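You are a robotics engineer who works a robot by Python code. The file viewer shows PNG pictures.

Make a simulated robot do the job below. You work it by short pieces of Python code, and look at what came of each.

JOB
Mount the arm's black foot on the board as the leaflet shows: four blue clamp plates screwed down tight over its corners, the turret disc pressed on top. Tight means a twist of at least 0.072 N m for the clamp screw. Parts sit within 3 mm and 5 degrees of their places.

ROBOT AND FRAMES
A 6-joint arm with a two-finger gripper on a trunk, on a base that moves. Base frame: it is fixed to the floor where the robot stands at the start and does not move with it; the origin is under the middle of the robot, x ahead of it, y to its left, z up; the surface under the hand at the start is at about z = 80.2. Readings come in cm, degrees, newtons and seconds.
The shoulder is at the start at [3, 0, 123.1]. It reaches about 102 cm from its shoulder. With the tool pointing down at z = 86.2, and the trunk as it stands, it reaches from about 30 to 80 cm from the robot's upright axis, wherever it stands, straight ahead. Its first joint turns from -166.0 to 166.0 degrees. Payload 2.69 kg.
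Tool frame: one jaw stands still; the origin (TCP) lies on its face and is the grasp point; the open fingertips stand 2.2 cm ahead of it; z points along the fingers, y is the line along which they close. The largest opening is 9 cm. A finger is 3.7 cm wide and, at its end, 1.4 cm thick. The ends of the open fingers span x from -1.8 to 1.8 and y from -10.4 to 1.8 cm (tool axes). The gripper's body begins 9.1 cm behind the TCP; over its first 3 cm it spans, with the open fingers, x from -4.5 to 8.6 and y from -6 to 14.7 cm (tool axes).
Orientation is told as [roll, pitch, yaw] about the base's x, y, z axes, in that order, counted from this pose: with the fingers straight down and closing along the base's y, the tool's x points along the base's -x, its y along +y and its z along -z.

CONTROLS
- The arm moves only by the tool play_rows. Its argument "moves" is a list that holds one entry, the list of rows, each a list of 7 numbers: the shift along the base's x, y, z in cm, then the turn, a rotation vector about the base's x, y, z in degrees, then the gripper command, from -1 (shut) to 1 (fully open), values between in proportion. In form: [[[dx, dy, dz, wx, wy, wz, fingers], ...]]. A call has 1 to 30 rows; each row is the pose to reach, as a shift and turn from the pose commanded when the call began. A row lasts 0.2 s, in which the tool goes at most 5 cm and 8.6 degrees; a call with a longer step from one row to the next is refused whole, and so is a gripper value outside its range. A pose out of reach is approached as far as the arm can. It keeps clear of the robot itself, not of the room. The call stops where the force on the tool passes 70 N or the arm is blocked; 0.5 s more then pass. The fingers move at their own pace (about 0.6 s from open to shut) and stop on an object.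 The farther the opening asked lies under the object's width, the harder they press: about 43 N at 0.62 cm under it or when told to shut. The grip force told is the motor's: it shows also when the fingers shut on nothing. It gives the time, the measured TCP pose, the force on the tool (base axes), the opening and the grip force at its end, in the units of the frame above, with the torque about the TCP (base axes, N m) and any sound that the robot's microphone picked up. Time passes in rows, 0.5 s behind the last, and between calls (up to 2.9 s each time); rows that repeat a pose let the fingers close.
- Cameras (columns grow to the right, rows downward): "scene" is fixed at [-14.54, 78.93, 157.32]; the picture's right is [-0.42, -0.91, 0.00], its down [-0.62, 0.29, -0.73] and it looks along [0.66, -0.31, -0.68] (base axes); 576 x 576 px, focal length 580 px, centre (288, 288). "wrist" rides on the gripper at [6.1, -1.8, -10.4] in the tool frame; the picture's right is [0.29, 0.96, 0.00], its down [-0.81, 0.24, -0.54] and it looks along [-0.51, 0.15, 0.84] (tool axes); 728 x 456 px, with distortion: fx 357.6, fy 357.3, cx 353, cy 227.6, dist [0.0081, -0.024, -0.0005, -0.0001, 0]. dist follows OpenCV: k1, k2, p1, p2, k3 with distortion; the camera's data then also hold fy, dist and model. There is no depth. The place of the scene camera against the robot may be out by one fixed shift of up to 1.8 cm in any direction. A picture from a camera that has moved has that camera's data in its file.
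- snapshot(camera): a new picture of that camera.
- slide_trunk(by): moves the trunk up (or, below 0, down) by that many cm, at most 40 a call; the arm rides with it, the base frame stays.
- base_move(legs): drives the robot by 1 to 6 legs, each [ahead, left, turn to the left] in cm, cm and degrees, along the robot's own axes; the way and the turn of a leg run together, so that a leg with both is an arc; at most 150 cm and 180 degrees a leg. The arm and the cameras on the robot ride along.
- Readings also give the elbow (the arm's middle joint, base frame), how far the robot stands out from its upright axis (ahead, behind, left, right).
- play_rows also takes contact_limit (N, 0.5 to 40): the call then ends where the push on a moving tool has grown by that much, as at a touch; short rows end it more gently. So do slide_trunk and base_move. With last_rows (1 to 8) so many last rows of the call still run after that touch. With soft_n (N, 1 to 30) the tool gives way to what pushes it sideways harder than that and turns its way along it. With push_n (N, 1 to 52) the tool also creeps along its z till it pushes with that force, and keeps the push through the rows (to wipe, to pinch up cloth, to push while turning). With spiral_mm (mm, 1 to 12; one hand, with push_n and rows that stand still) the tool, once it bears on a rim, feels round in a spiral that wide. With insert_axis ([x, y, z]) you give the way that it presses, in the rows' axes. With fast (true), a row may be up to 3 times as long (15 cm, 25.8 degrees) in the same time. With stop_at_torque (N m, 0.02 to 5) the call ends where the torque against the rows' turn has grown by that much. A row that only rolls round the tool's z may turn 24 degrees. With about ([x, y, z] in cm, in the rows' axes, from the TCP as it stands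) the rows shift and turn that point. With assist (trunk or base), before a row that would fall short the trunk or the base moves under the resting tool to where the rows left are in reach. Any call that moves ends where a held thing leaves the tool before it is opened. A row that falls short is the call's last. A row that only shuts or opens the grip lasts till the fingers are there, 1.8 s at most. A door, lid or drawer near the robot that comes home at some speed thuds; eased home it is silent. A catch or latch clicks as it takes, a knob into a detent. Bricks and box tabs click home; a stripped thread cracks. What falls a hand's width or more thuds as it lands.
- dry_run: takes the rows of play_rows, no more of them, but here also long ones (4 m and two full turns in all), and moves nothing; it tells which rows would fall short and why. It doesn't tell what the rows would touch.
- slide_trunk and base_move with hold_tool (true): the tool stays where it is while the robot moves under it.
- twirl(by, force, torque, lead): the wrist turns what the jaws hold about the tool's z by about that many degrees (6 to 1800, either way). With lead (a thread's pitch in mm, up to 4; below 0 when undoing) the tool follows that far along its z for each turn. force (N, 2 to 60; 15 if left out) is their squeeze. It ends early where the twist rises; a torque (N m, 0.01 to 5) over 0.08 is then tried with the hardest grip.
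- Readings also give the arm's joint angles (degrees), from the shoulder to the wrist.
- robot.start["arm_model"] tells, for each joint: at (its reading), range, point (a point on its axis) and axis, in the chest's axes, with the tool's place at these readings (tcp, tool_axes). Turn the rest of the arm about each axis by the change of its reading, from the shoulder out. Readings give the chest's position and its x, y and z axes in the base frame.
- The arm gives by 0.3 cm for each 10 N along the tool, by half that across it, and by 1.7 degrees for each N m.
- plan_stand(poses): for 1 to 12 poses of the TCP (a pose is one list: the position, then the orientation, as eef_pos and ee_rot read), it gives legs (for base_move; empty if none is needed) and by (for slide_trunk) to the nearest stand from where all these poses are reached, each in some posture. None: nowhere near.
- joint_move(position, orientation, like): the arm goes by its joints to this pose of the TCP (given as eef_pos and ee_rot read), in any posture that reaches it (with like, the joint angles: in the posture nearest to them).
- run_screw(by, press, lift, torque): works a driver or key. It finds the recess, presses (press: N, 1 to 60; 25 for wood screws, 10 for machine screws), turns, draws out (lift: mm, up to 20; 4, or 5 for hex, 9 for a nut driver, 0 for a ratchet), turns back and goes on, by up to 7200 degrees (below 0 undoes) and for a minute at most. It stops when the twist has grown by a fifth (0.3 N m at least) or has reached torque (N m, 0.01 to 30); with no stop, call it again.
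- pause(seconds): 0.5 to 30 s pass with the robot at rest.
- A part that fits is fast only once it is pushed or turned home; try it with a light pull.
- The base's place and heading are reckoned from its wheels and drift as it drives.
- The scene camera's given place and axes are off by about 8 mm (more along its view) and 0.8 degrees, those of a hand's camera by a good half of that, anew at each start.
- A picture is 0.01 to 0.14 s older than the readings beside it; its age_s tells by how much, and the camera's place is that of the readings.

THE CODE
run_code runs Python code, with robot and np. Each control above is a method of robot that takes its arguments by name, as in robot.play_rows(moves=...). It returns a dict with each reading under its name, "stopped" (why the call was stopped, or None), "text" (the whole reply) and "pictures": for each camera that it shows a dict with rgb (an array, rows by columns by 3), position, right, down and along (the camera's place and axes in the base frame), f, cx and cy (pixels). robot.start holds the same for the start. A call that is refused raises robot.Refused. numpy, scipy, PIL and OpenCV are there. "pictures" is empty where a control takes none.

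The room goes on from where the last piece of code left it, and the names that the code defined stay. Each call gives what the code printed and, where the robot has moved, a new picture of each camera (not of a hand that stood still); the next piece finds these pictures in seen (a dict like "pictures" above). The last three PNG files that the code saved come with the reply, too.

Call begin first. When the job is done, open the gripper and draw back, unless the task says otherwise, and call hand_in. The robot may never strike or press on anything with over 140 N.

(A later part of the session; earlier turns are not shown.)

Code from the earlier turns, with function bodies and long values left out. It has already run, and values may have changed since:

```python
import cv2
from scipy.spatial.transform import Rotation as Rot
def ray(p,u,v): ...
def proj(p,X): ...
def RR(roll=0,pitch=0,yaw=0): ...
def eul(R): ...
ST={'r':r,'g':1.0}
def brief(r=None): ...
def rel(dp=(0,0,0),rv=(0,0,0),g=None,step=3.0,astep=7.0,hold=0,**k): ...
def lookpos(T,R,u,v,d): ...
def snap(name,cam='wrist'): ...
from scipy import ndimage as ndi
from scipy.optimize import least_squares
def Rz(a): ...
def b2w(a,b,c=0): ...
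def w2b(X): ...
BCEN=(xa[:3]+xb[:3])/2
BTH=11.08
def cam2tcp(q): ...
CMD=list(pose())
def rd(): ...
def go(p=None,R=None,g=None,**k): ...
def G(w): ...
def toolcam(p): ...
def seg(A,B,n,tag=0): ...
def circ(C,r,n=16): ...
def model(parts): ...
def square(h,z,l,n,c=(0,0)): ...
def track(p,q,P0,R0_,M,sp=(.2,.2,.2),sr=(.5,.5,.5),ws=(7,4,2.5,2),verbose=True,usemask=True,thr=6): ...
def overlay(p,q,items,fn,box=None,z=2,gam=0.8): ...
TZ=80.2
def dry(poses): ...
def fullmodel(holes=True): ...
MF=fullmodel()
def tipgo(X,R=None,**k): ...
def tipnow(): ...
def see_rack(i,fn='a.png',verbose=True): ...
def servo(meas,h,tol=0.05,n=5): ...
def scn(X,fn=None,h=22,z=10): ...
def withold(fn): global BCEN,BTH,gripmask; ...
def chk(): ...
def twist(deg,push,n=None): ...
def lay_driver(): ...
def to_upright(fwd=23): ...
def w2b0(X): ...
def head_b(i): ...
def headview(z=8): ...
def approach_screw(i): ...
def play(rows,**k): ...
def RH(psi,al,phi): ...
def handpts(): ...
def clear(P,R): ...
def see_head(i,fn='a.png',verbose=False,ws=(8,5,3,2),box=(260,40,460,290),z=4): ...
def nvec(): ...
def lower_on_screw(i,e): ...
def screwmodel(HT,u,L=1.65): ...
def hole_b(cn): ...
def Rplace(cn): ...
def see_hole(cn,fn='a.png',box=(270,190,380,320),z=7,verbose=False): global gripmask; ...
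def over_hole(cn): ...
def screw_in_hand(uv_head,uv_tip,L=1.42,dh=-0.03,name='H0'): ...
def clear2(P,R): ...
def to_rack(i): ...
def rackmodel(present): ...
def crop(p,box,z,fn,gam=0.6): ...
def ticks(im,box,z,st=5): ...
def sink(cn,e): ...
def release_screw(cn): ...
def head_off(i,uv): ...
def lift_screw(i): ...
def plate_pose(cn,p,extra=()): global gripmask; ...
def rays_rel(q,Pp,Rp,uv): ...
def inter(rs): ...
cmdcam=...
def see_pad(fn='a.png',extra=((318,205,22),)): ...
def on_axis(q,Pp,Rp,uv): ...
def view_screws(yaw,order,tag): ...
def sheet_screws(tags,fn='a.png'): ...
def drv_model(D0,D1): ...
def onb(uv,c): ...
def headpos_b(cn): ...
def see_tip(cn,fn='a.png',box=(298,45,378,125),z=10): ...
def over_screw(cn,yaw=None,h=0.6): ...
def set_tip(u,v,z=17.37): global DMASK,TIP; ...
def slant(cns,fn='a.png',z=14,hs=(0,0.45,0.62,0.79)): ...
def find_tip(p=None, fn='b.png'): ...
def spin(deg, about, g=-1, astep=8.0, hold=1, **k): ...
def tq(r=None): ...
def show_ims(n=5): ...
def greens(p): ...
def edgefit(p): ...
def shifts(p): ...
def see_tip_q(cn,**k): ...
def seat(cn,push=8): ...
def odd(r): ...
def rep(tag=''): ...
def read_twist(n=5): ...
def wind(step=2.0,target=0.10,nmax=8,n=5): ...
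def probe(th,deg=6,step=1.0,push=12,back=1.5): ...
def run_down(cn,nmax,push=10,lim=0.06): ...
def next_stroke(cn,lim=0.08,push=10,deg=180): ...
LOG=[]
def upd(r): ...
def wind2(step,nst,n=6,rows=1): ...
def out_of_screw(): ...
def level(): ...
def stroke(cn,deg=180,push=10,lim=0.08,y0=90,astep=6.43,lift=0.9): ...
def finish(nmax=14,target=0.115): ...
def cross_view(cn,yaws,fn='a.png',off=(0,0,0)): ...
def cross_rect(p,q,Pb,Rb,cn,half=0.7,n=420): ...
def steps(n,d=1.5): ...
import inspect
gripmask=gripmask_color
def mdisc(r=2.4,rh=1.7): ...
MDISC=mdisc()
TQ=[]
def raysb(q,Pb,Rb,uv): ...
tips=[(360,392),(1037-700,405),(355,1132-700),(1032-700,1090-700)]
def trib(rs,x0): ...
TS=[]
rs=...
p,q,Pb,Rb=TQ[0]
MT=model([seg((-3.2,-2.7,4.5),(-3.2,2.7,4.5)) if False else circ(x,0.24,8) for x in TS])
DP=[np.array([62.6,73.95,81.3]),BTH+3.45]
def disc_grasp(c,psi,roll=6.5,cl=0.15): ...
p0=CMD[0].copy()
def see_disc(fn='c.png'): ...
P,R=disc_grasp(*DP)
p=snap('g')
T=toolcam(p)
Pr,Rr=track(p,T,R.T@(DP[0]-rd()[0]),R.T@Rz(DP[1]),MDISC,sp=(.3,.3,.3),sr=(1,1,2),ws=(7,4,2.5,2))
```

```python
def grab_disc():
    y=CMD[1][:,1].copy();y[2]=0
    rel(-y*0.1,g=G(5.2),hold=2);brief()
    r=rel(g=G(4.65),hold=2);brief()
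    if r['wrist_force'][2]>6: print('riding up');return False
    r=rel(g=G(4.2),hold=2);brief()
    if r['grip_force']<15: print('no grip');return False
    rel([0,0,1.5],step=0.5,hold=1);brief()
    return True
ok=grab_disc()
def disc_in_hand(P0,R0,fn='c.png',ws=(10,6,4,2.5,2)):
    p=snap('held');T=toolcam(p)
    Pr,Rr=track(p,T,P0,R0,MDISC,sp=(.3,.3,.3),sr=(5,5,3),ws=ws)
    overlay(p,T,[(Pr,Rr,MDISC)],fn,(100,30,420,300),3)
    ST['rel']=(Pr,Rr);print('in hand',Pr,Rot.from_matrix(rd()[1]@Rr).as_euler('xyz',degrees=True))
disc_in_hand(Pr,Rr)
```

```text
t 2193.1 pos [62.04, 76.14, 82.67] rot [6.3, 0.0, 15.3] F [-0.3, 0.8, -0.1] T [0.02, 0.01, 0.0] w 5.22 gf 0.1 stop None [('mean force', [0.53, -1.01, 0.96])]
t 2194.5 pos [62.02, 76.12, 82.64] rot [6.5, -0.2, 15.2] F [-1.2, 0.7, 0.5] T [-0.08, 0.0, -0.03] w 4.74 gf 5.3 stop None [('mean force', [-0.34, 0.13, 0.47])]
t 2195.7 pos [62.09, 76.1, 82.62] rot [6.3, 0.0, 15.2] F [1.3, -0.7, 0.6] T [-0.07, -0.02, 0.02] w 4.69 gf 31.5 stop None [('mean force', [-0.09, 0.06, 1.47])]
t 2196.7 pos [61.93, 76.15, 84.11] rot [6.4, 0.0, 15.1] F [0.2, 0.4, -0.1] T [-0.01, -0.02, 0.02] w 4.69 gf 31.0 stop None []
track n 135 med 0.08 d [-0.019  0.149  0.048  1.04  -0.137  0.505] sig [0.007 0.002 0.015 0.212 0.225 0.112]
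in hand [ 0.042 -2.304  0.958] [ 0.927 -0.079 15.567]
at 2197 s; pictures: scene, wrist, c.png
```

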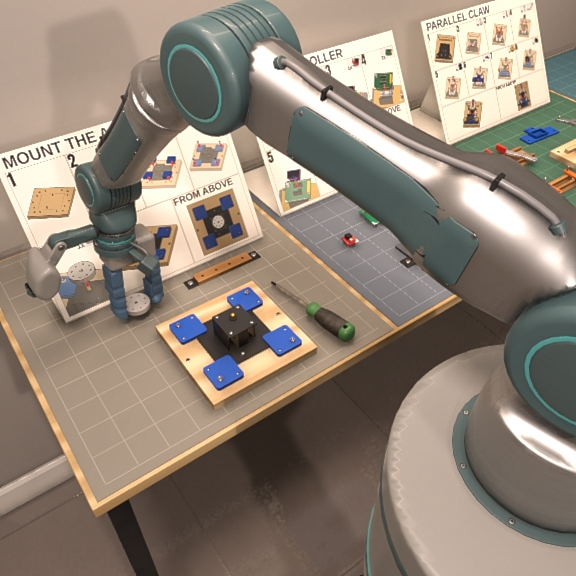

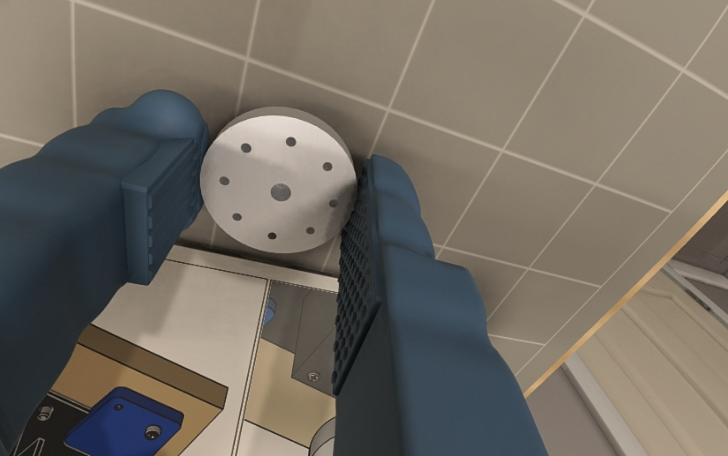

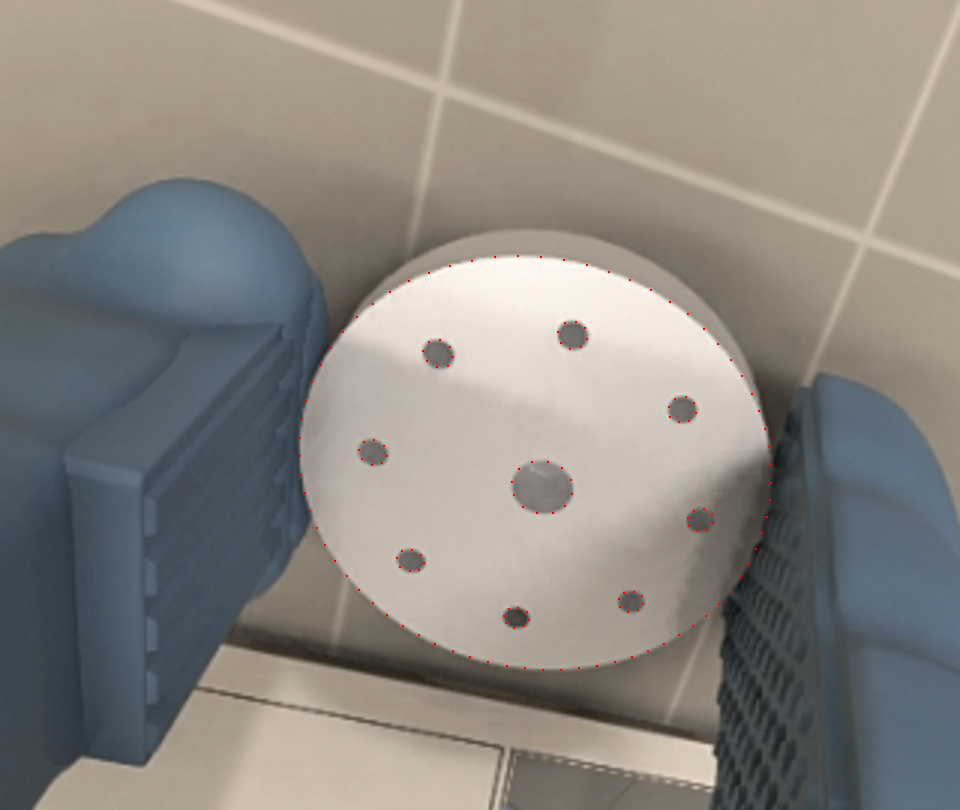

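```python
rel(hold=8);r0=ST['rel'][0].copy();disc_in_hand(*ST['rel'],fn=None,ws=(4,2.5,2))
SH=np.array([-0.01,0.03,5.33]);DT=1.0
def disc_target(h):
    Pr,Rr=ST['rel'];R=Rz(BTH)@Rr.T
    return b2w(SH[0],SH[1],SH[2]+DT+h)-R@Pr,R
def measure_disc(fn='c.png',inhand=True):
    global gripmask
    p=snap('m');T=toolcam(p)
    ST['rel']=track(p,T,*ST['rel'],MDISC,sp=(.1,.1,.1),sr=(1.5,1.5,1.5),ws=(6,3,2),verbose=False)
    q=cmdcam(p);Pt,Rt=cam2tcp(q);Pr,Rr=ST['rel'];Pw=Pt+Rt@Pr;Rw=Rt@Rr
    # mask the disc
    X=np.concatenate([Pw+circ((0,0,z),2.5,24)[0]@Rw.T for z in(0,-1.0)]);hull=cv2.convexHull(proj(q,X).astype(np.float32)).astype(np.int32)
    m=np.zeros((456,728),np.uint8);cv2.fillConvexPoly(m,hull,1);m=ndi.binary_dilation(m>0,iterations=4)|gripmask(p)
    gm=gripmask;gripmask=lambda p:m
    try:Pb,Rb=track(p,q,BCEN,Rz(BTH),MFT,sp=(.15,.15,.15),sr=(.15,.15,.3),ws=(7,4,2.5,2),verbose=True)
    finally:gripmask=gm
    e=Rb.T@(Pw+Rw@np.array([0,0,-DT])-Pb)-SH
    er=Rot.from_matrix(Rb.T@Rw).as_rotvec(degrees=True)
    print('hole bottom - tip',e,'rot',er,'in hand',Pr)
    if fn:overlay(p,q,[(Pw,Rw,MDISC),(Pb,Rb,MFT),(Pb,Rb,model([circ(SH,.3,10)]))],fn,(60,0,460,340),3)
    return e,er
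MFT=(np.concatenate([MF[0]]+[circ(x,0.235,14)[0] for x in TS]),np.concatenate([MF[1]]+[circ(x,0.235,14)[1] for x in TS]),None)
if np.linalg.norm(ST['rel'][0]-r0)<0.06:
    P,R=disc_target(2.5);print(P,eul(R) if True else '',clear(P,R))
    rel([0,0,93.5-CMD[0][2]],step=1.5)
    go([P[0],P[1],93.5],R,step=1.5)
    go(P,R,step=0.6,hold=1,contact_limit=3);brief()
    e,er=measure_disc()
```

```text
track n 133 med 0.08 d [-0.002  0.     0.004  0.005  0.049 -0.   ] sig [0.007 0.002 0.015 0.21  0.229 0.112]
in hand [ 0.044 -2.304  0.954] [ 0.933 -0.03  15.567]
[48.288 62.697 91.949] [ 5.467  0.022 11.528] leaflet 23.0 tower 6.2 board+plates 10.8 disc 18.6 driver 15.3 mat 13.3
t 2205.2 pos [48.25, 62.61, 91.87] rot [5.6, 0.3, 11.4] F [-0.4, -0.5, 0.1] T [0.01, 0.01, 0.0] w 4.69 gf 31.1 stop None []
track n 172 med 0.32 d [ 0.039 -0.048 -0.046  0.222  0.062  0.125] sig [0.005 0.004 0.009 0.051 0.055 0.034]
hole bottom - tip [-0.107  0.024  2.534] rot [-0.226  0.2   -0.267] in hand [ 0.044 -2.303  0.954]
at 2205 s; pictures: scene, wrist, c.png
```

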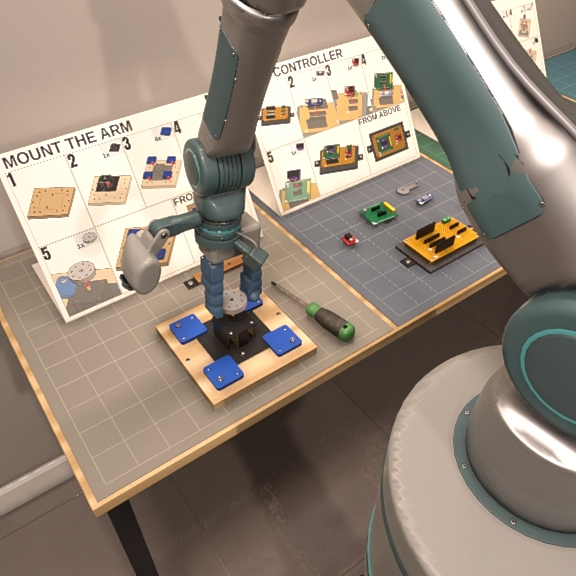

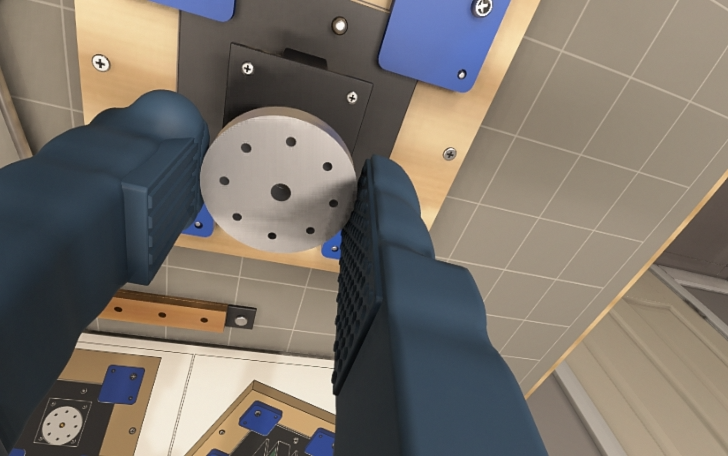

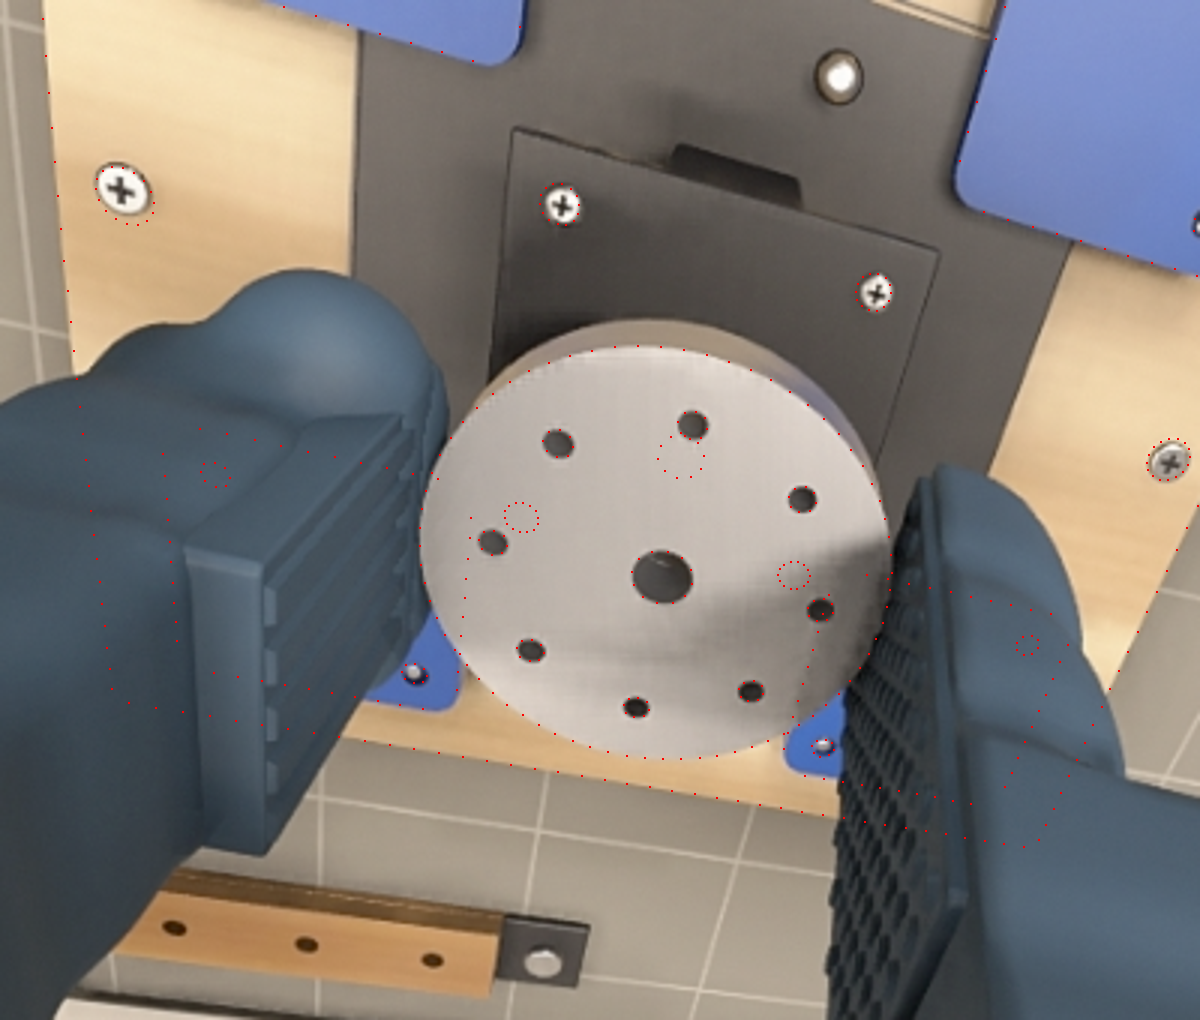

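```python
rel(Rz(BTH)@np.array([-e[0],-e[1],0.5-e[2]]),step=0.5,hold=1,contact_limit=3);brief()
e=servo(lambda:measure_disc(None)[0],0.4,tol=0.04,n=4)
if np.linalg.norm(e[:2])<0.09:
    r=rel([0,0,-1.2],step=0.08,contact_limit=3);brief()
    e,er=measure_disc()
print(LOG)
```

```text
t 2206.6 pos [48.31, 62.66, 89.82] rot [5.6, 0.3, 11.3] F [0.5, -0.9, 0.2] T [0.04, -0.01, 0.01] w 4.69 gf 31.4 stop None []
track n 187 med 0.35 d [ 0.018 -0.054 -0.099  0.25   0.084  0.108] sig [0.004 0.004 0.007 0.046 0.049 0.03 ]
hole bottom - tip [-0.011  0.017  0.537] rot [-0.145  0.257 -0.31 ] in hand [ 0.045 -2.303  0.953]
STOP stopped in row 7: the force on the tool changed by as much as was asked; the commanded pose now lies on the row's line, as far along as the tool got
t 2208.6 pos [48.38, 62.67, 89.64] rot [5.6, 0.3, 11.3] F [-0.2, -0.3, -1.2] T [-0.01, 0.0, -0.02] w 4.69 gf 31.5 stop stopped in row 7: the force on the tool changed by as much as was asked; the commanded pose now lies on the row's line, as far along as the tool got []
track n 189 med 0.39 d [ 0.097 -0.02   0.004  0.174  0.103  0.068] sig [0.004 0.004 0.007 0.052 0.047 0.03 ]
hole bottom - tip [-0.037 -0.042  0.159] rot [-0.026  0.333 -0.3  ] in hand [ 0.046 -2.303  0.951]
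[(2159.0, ["out of reach, approached as far as the arm can: row 4 (row 4: the arm can't take that pose from this posture; short by 0.8 cm and 3.0 degrees)"])]
at 2209 s; pictures: scene, wrist, c.png
```

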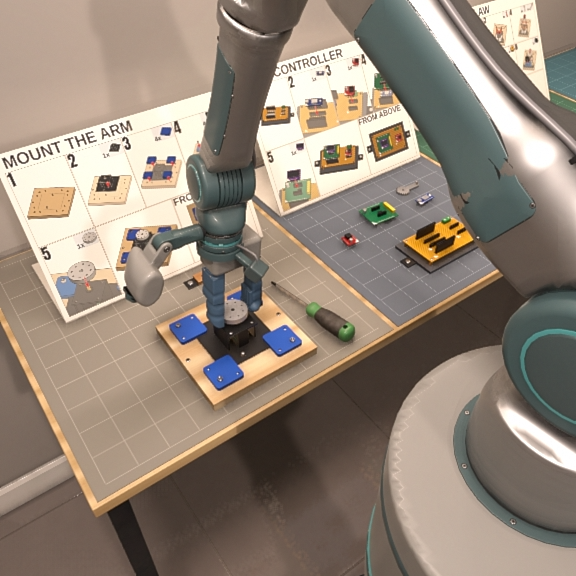

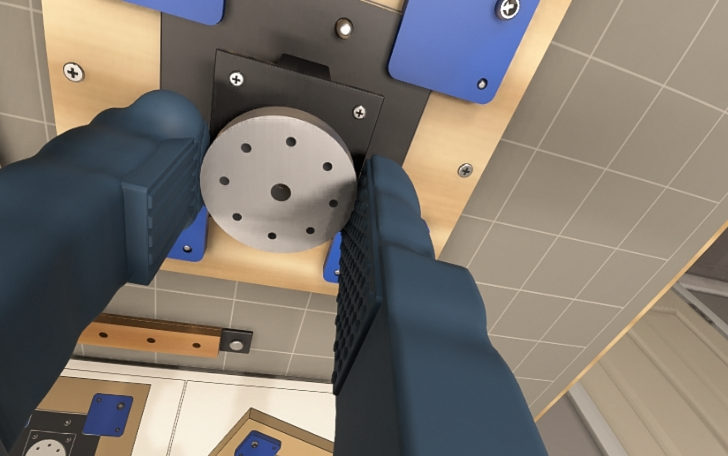

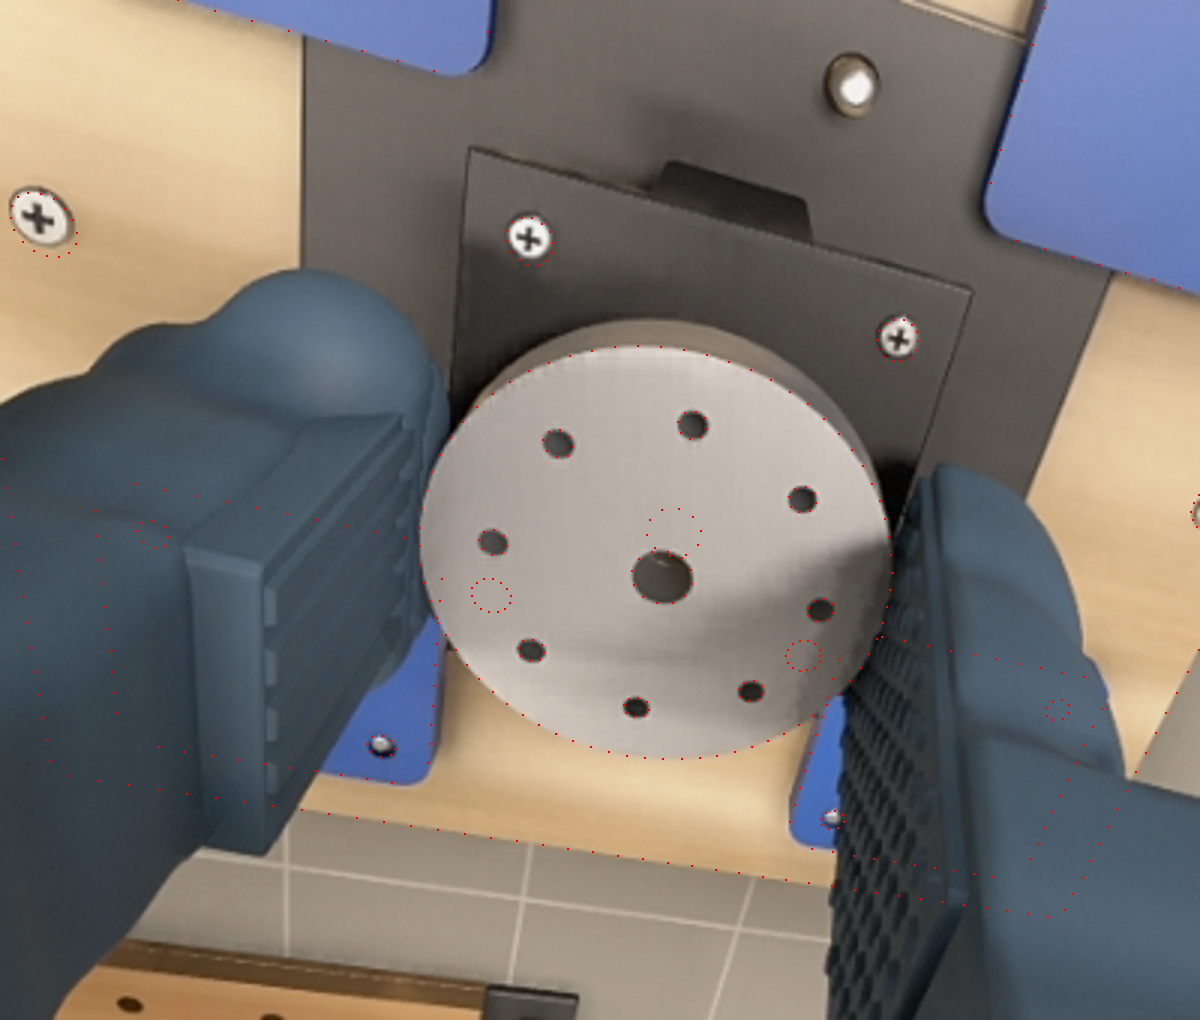

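```python
r=rel([0,0,-0.8],step=0.06,contact_limit=5);brief()
r=rel(hold=4);brief()
e,er=measure_disc()
```

```text
NOTE 2211.6 ['heard: snap']
t 2211.6 pos [48.33, 62.58, 88.88] rot [5.4, 0.3, 11.2] F [-1.2, -0.2, 2.6] T [-0.09, 0.0, 0.02] w 4.69 gf 31.6 stop None []
t 2212.7 pos [48.33, 62.58, 88.88] rot [5.4, 0.3, 11.2] F [-0.7, 0.2, 3.5] T [-0.08, -0.02, -0.02] w 4.69 gf 31.2 stop None [('mean force', [-0.76, 0.2, 3.31])]
track n 195 med 0.37 d [ 0.029 -0.058 -0.102  0.257  0.146  0.068] sig [0.004 0.004 0.006 0.048 0.043 0.029]
hole bottom - tip [-0.032  0.008 -0.441] rot [-0.332  0.085 -0.399] in hand [ 0.051 -2.302  0.943]
at 2213 s; pictures: scene, wrist, c.png
```

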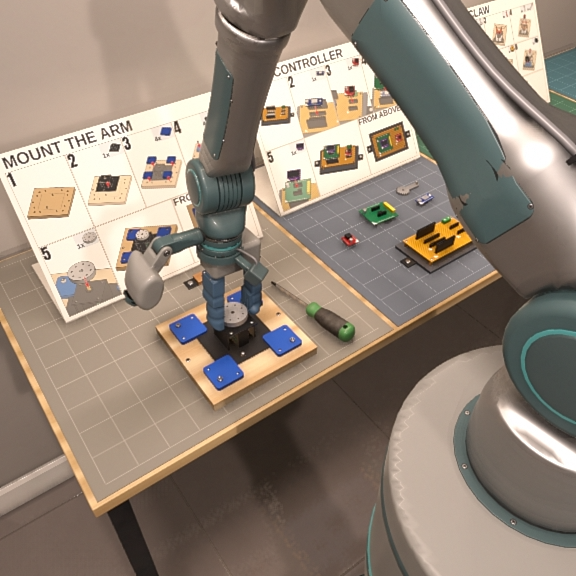

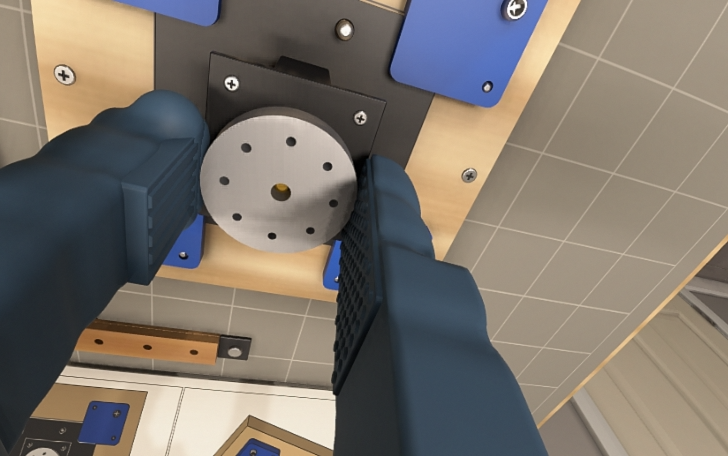

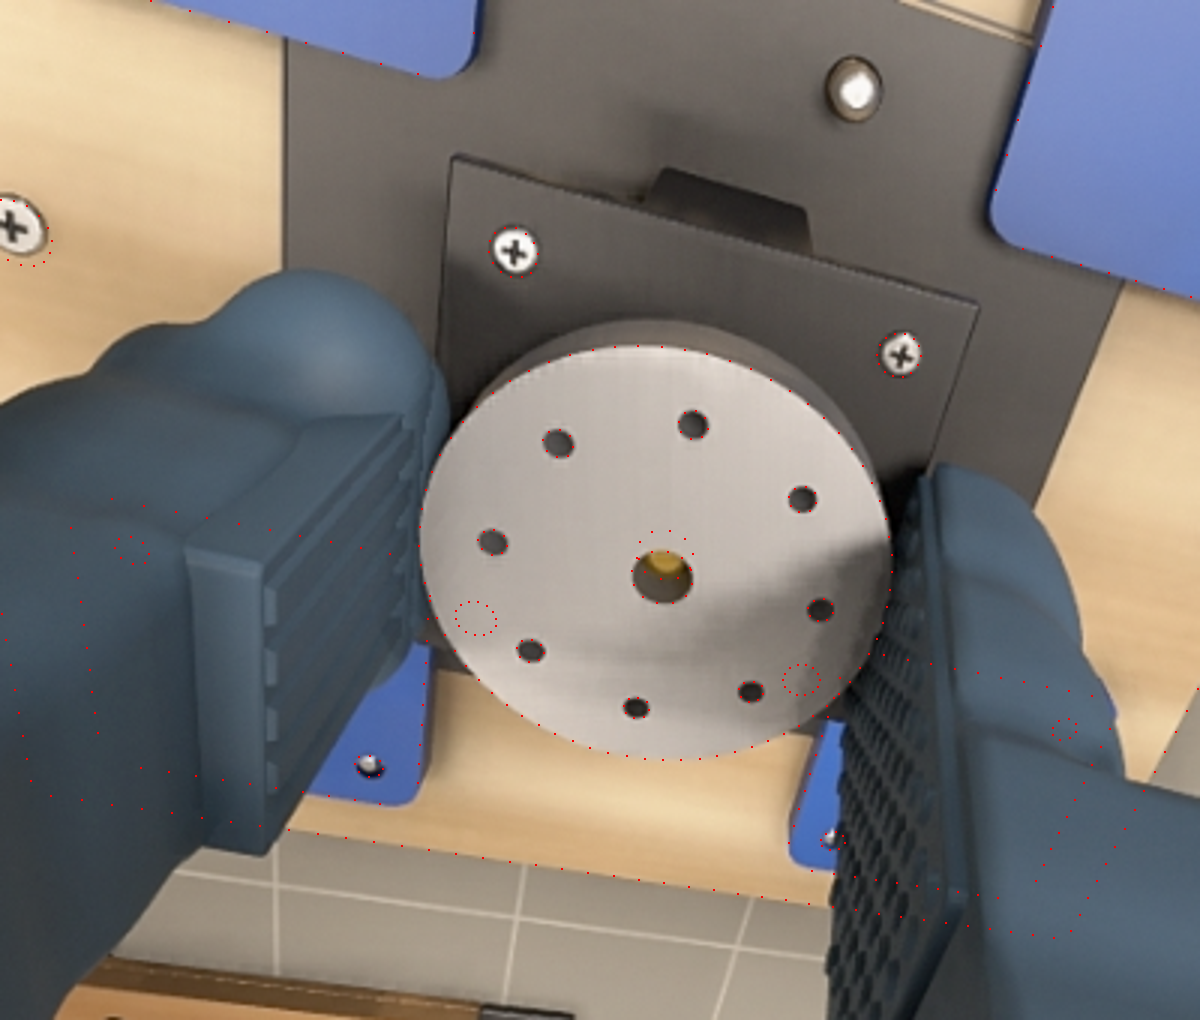

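```python
for k in range(4):
    r=rel([0,0,-0.15],step=0.05,hold=3);brief()
    e,er=measure_disc('c.png')
    if r['wrist_force'][2]>10:break
```

```text
t 2214.0 pos [48.33, 62.58, 88.88] rot [5.4, 0.3, 11.2] F [0.1, -1.1, 5.7] T [-0.13, -0.01, 0.02] w 4.69 gf 31.0 stop None [('mean force', [-0.48, -0.71, 5.85])]
track n 195 med 0.37 d [ 0.026 -0.06  -0.175  0.278  0.153  0.072] sig [0.004 0.004 0.006 0.046 0.044 0.029]
hole bottom - tip [-0.028  0.012 -0.446] rot [-0.364  0.029 -0.403] in hand [ 0.05  -2.302  0.946]
t 2215.3 pos [48.33, 62.58, 88.87] rot [5.3, 0.3, 11.3] F [-3.5, 0.9, 11.4] T [-0.13, 0.0, -0.02] w 4.69 gf 31.7 stop None [('mean force', [-3.26, 1.02, 11.55])]
track n 194 med 0.36 d [ 0.029 -0.06  -0.25   0.264  0.144  0.122] sig [0.004 0.004 0.007 0.046 0.044 0.029]
hole bottom - tip [-0.028  0.012 -0.448] rot [-0.384  0.052 -0.435] in hand [ 0.05  -2.301  0.946]
at 2215 s; pictures: scene, wrist, c.png
```

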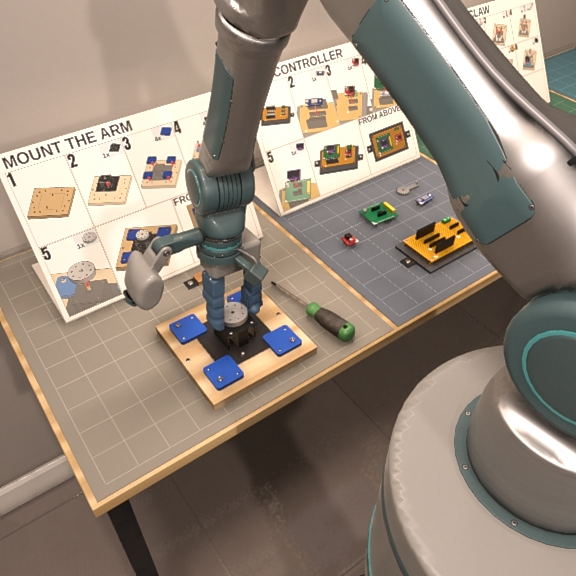

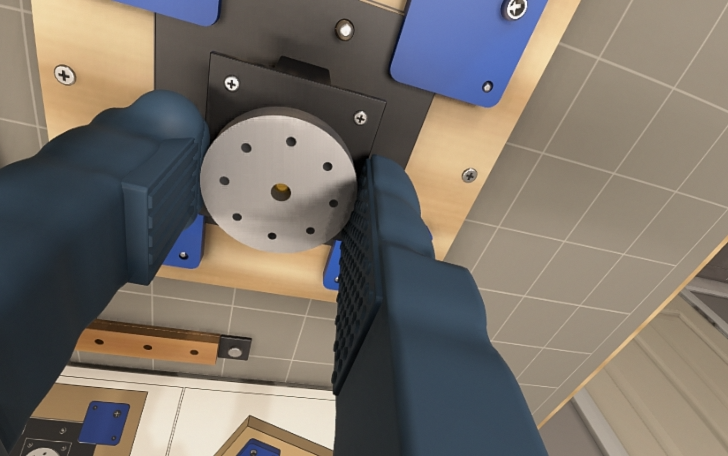

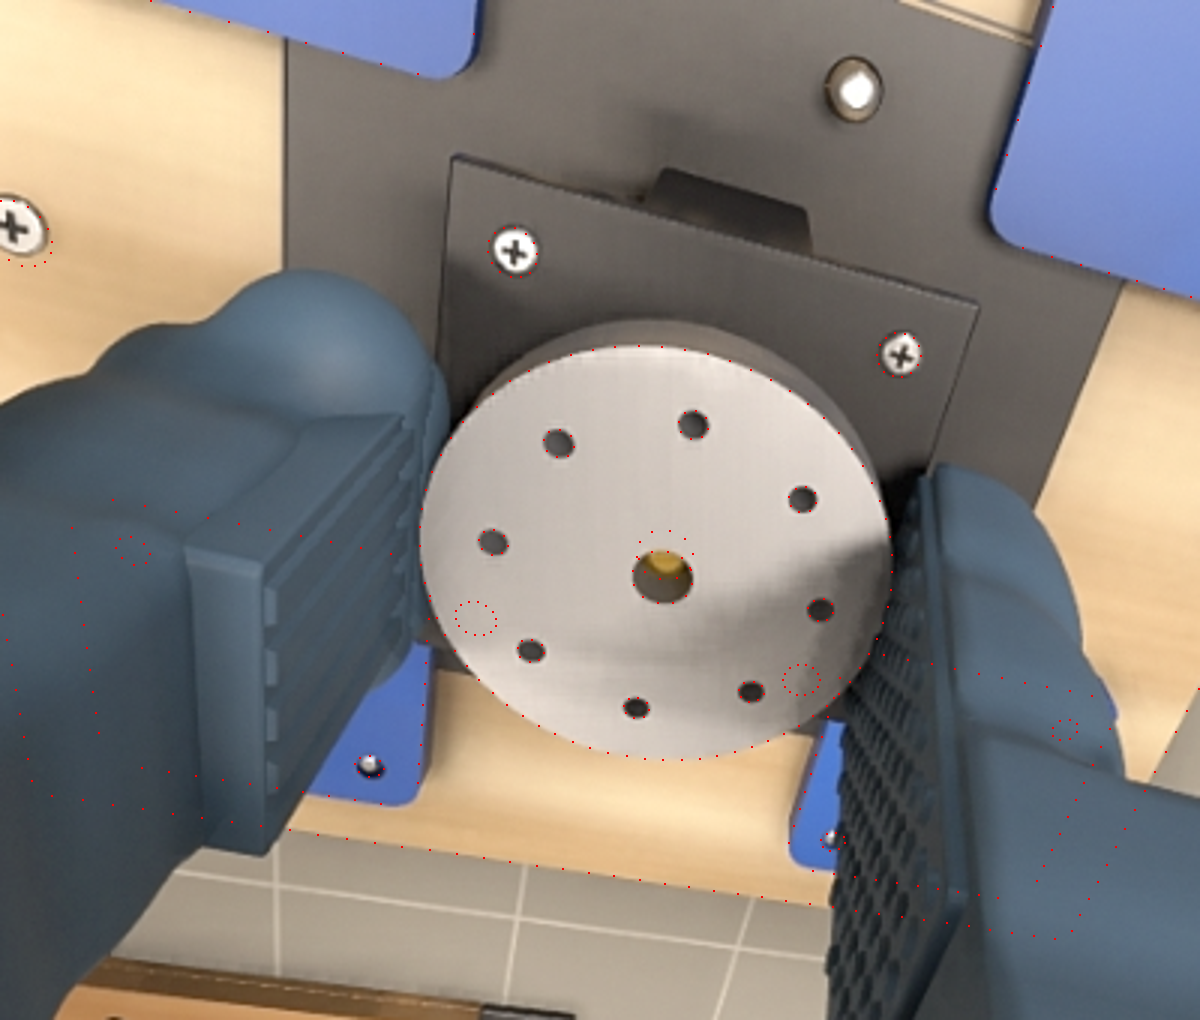

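```python
r=rel([0,0,0.35],step=0.1,hold=3);brief()
r=rel([0,0,0.15],step=0.05,hold=3);brief()
e,er=measure_disc(None)
if r['wrist_force'][2]>-3:
    r=rel([0,0,0.1],step=0.05,hold=3);brief();e,er=measure_disc(None)
print(LOG)
```

```text
t 2216.8 pos [48.36, 62.57, 88.88] rot [5.4, 0.3, 11.3] F [-0.6, 1.1, 3.7] T [-0.12, 0.02, -0.03] w 4.69 gf 31.3 stop None [('mean force', [-1.63, 0.83, 3.59])]
t 2218.1 pos [48.37, 62.53, 88.9] rot [5.6, 0.5, 11.3] F [-1.6, 0.1, -2.0] T [-0.01, 0.02, -0.03] w 4.69 gf 31.3 stop None [('mean force', [-1.35, 0.41, -1.88])]
track n 191 med 0.38 d [ 0.015 -0.048 -0.011  0.185  0.193  0.04 ] sig [0.004 0.004 0.007 0.042 0.048 0.029]
hole bottom - tip [-0.011 -0.048 -0.435] rot [-0.143  0.038 -0.325] in hand [ 0.051 -2.302  0.944]
t 2219.2 pos [48.37, 62.53, 88.9] rot [5.6, 0.5, 11.3] F [-1.8, 1.3, -5.5] T [0.03, 0.01, -0.03] w 4.69 gf 31.3 stop None [('mean force', [-2.08, 1.02, -5.25])]
track n 191 med 0.38 d [ 0.014 -0.045  0.04   0.188  0.221  0.043] sig [0.004 0.004 0.007 0.041 0.047 0.029]
hole bottom - tip [-0.013 -0.05  -0.436] rot [-0.126  0.033 -0.332] in hand [ 0.051 -2.302  0.944]
[(2159.0, ["out of reach, approached as far as the arm can: row 4 (row 4: the arm can't take that pose from this posture; short by 0.8 cm and 3.0 degrees)"]), (2211.6, ['heard: snap'])]
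at 2219 s; pictures: scene, wrist
```

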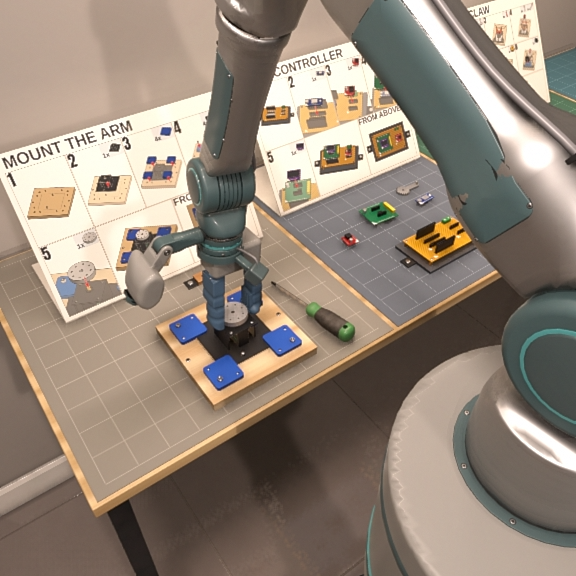

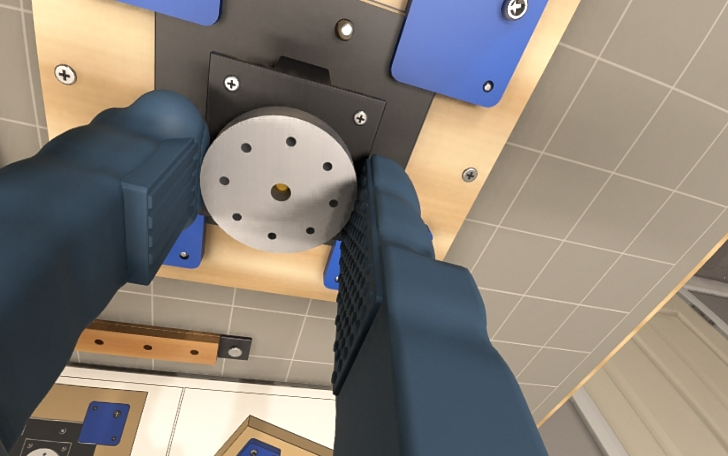

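```python
r=rel([0,0,-0.2],step=0.1,hold=2);brief()
rel(g=G(5.8),hold=3);brief()
y=CMD[1][:,1].copy();y[2]=0
rel(y*0.3+[0,0,0.1]);rel([0,0,2],step=0.5,contact_limit=5);brief()
rel([0,0,5],g=1,step=1.5)
S1=b2w(0,0,5.5)
views=[(RR(6.5,0,BTH),255,150,20),(RR(0,0,BTH+70),245,150,20),(RR(0,0,BTH),245,290,21),(RR(0,0,BTH-60),245,150,20)]
VS=[(lookpos(S1,R,u,v,d),R) for R,u,v,d in views]
for v in VS: print(v[0],clear(*v))
dry(VS)
```

```text
t 2220.1 pos [48.36, 62.55, 88.88] rot [5.4, 0.2, 11.4] F [0.3, 1.1, -0.6] T [-0.12, -0.05, -0.03] w 4.69 gf 31.4 stop None [('mean force', [-0.02, 0.01, -0.78])]
t 2221.5 pos [48.31, 62.59, 88.87] rot [5.6, 0.1, 11.3] F [-1.2, 3.3, 0.9] T [0.04, 0.04, 0.02] w 5.78 gf 0.0 stop None [('mean force', [-0.83, 1.75, 0.48])]
t 2223.4 pos [48.43, 62.92, 90.96] rot [5.6, 0.1, 11.3] F [0.2, 0.7, 0.1] T [-0.01, 0.0, 0.05] w 5.78 gf 0.1 stop None []
[46.152 63.936 95.68 ] leaflet 26.4 tower 9.9 board+plates 14.5 disc 22.3 driver 19.0 mat 17.0
[43.216 59.379 95.059] leaflet 27.5 tower 9.7 board+plates 14.3 disc 22.9 driver 17.1 mat 16.8
[39.533 62.214 91.931] leaflet 30.7 tower 7.5 board+plates 11.2 disc 24.8 driver 16.7 mat 13.7
[51.366 65.426 95.059] leaflet 15.5 tower 9.7 board+plates 14.3 disc 18.6 driver 19.7 mat 16.8
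every row is in reach
at 2225 s; pictures: scene, wrist
```

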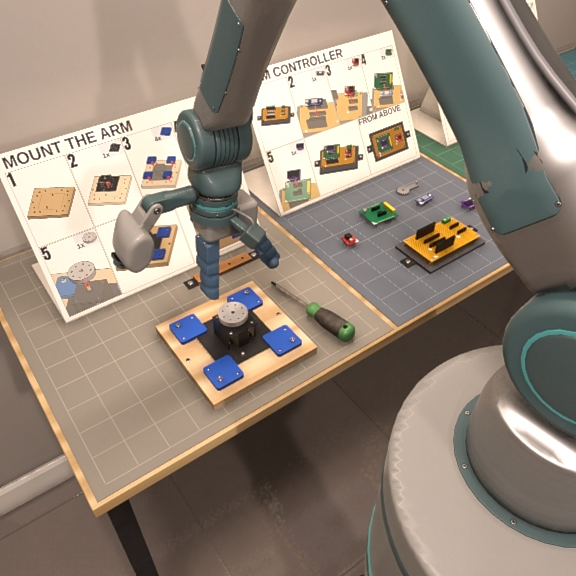

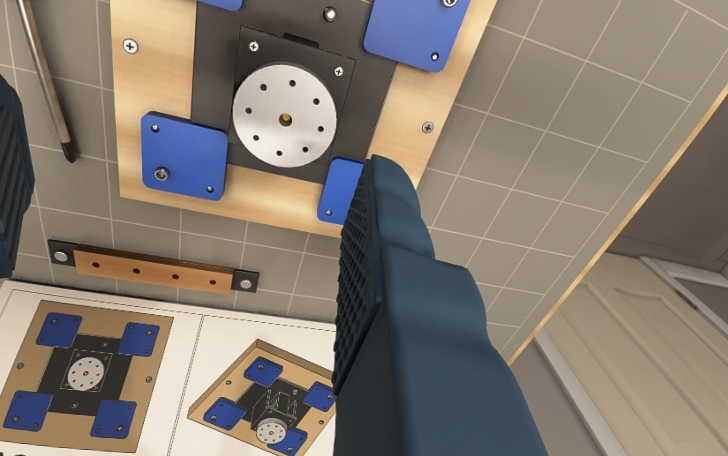

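```python
def disc_on(fn=None,box=None,z=4):
    global gripmask
    p=snap('do');q=cmdcam(p)
    Pw,Rw=track(p,q,b2w(0,0,5.85),Rz(BTH),MDISC,sp=(.3,.3,.3),sr=(1.5,1.5,1.5),ws=(6,3,2),verbose=False)
    X=np.concatenate([Pw+circ((0,0,z_),2.5,24)[0]@Rw.T for z_ in(0,-1.0)]);hull=cv2.convexHull(proj(q,X).astype(np.float32)).astype(np.int32)
    m=np.zeros((456,728),np.uint8);cv2.fillConvexPoly(m,hull,1);m=ndi.binary_dilation(m>0,iterations=4)|gripmask(p)
    gm=gripmask;gripmask=lambda p:m
    try:Pb,Rb=track(p,q,BCEN,Rz(BTH),MFT,sp=(.15,.15,.15),sr=(.15,.15,.3),ws=(7,4,2.5,2),verbose=False)
    finally:gripmask=gm
    print('disc top centre',Rb.T@(Pw-Pb),'rot',Rot.from_matrix(Rb.T@Rw).as_rotvec(degrees=True))
    return p,q,Pb,Rb,Pw,Rw
OQ=[]
for i,(P,R) in enumerate(VS):
    if i==3: go(CMD[0]+[0,0,3])
    go(P,R,step=2,hold=1);OQ.append(disc_on())
print(trib([(q,Pb,Rb,proj(q,Pw[None])[0]) for p,q,Pb,Rb,Pw,Rw in OQ],[0,0,5.8]))
p,q,Pb,Rb,Pw,Rw=OQ[2];u,v=proj(q,Pw[None])[0];box=(int(u)-75,int(v)-110,int(u)+95,int(v)+50)
overlay(p,q,[(Pw,Rw,MDISC),(Pw,Rw,model([circ((0,0,-1.0),2.4,40)])),(Pb,Rb,MFT)],'c.png',box,6,gam=0.55)
```

```text
disc top centre [-0.042 -0.002  5.9  ] rot [-0.425  0.031 -0.339]
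disc top centre [-0.028 -0.022  5.89 ] rot [-0.145 -0.199 -0.395]
disc top centre [-0.014  0.008  5.839] rot [-0.278 -0.181 -0.218]
disc top centre [-0.019 -0.003  5.887] rot [-0.087 -0.222 -0.313]
(array([-0.018, -0.006,  5.851]), np.float64(0.33661198340172405))
at 2234 s; pictures: scene, wrist, c.png
```

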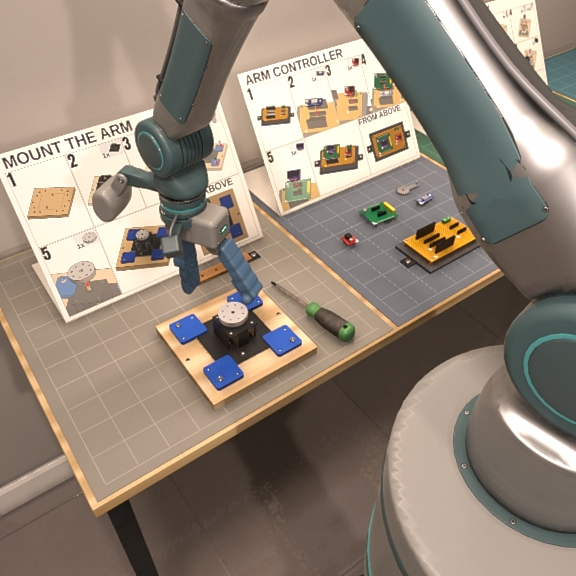

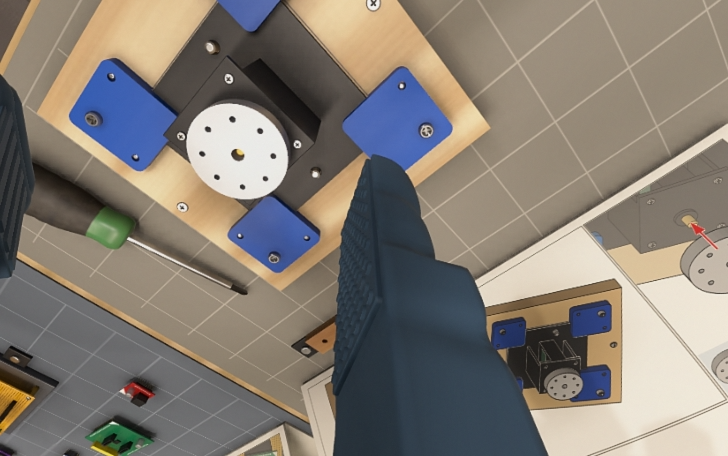

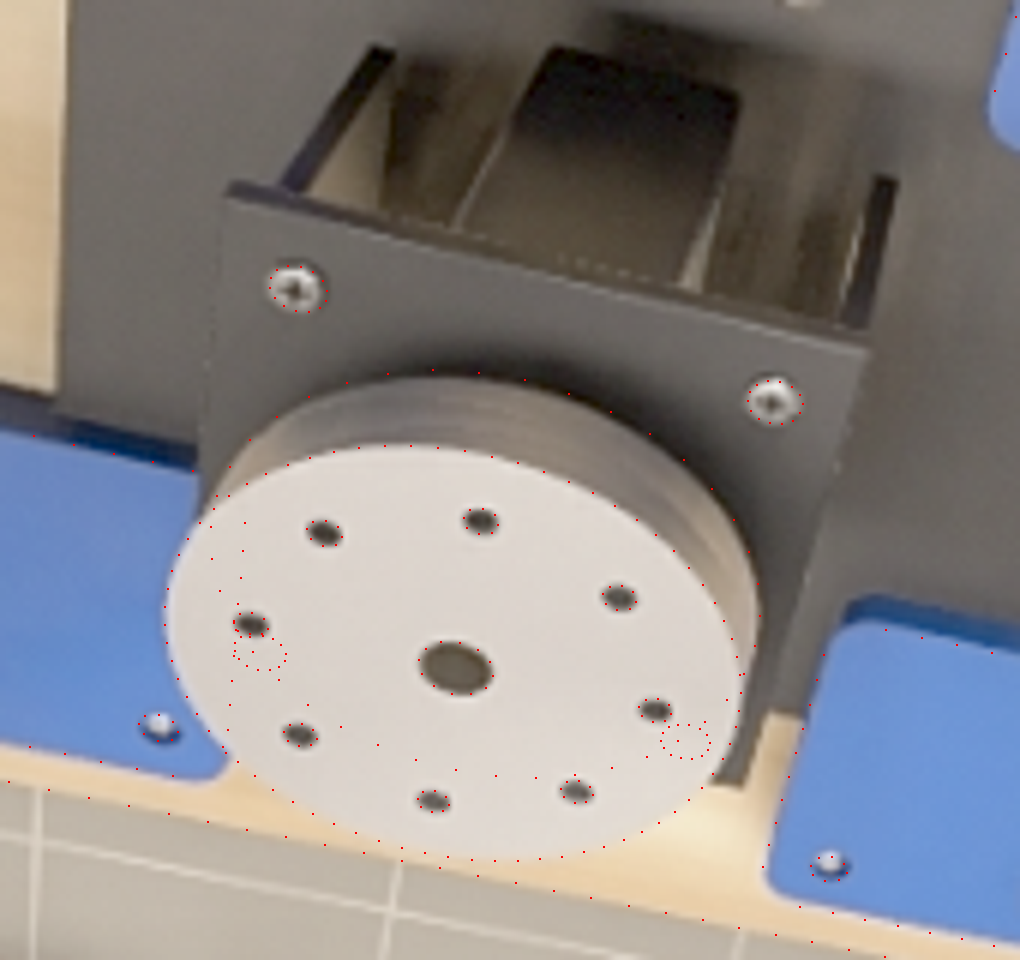

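```python
p,q,Pb,Rb,_,_=OQ[3]
o,d=ray(q,560,362);ob=w2b(o);db=Rz(BTH).T@d
t=(21.107+(ob[2]+1.162)*0.575-ob[0])/(db[0]-0.575*db[2]);LP=o+t*d;print(w2b(LP))
R=RR(0,-25,BTH);VL=(lookpos(LP,R,255,190,19),R);print(VL[0],w2b(VL[0]),clear(*VL))
tips=[VL[0]+R@np.array(c) for c in[(-1.8,0,2.2),(-1.8,1.8,2.2),(-1.8,-10.4,2.2),(1.8,-10.4,2.2),(1.8,0,2.2)]]
for c in tips:
    b=w2b(c);print(b,(21.107+(b[2]+1.162)*0.575-b[0])*0.867)
dry([(VL[0]+[0,0,8],R),VL])
```

```text
[25.196  4.051  5.949]
[66.346 72.68  92.02 ] [19.79   8.244 10.07 ] leaflet 7.3 tower 14.0 board+plates 12.6 disc 12.0 driver 25.8 mat 12.8
[22.352  8.244  8.836] 3.9054647111001137
[22.352 10.044  8.836] 3.9054647111001044
[22.352 -2.156  8.836] 3.9054647111001106
[19.089 -2.156  7.315] 5.975763807835486
[19.089  8.244  7.315] 5.975763807835477
every row is in reach
at 2234 s; pictures: scene, wrist
```

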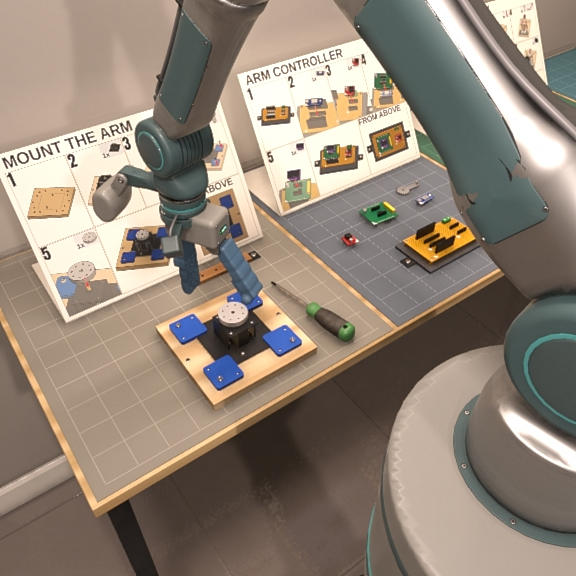

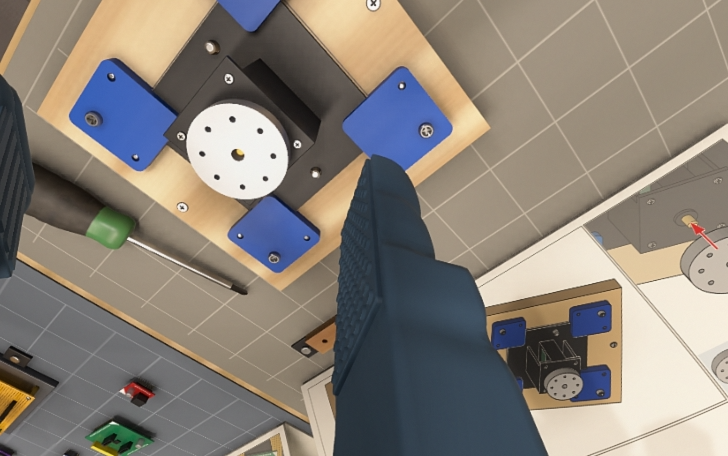

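```python
VL=(lookpos(LP,R,235,190,20),R)
go(CMD[0]+[0,0,4]);go(VL[0]-8*R[:,2],R,step=2,astep=6)
go(*VL,step=1,hold=1,contact_limit=5);brief()
p=snap('LF')
X=crop(p,(100,80,370,300),5,None,0.7);ticks(X,(100,80,370,300),5,20).save('c.png')
go(VL[0]-8*R[:,2],R,step=2)
```

```text
t 2241.5 pos [65.41, 73.55, 92.32] rot [0.0, -24.9, 11.8] F [0.7, 0.5, 0.3] T [-0.01, 0.03, 0.01] w 8.97 gf 0.1 stop None []
at 2243 s; pictures: scene, wrist, c.png
```

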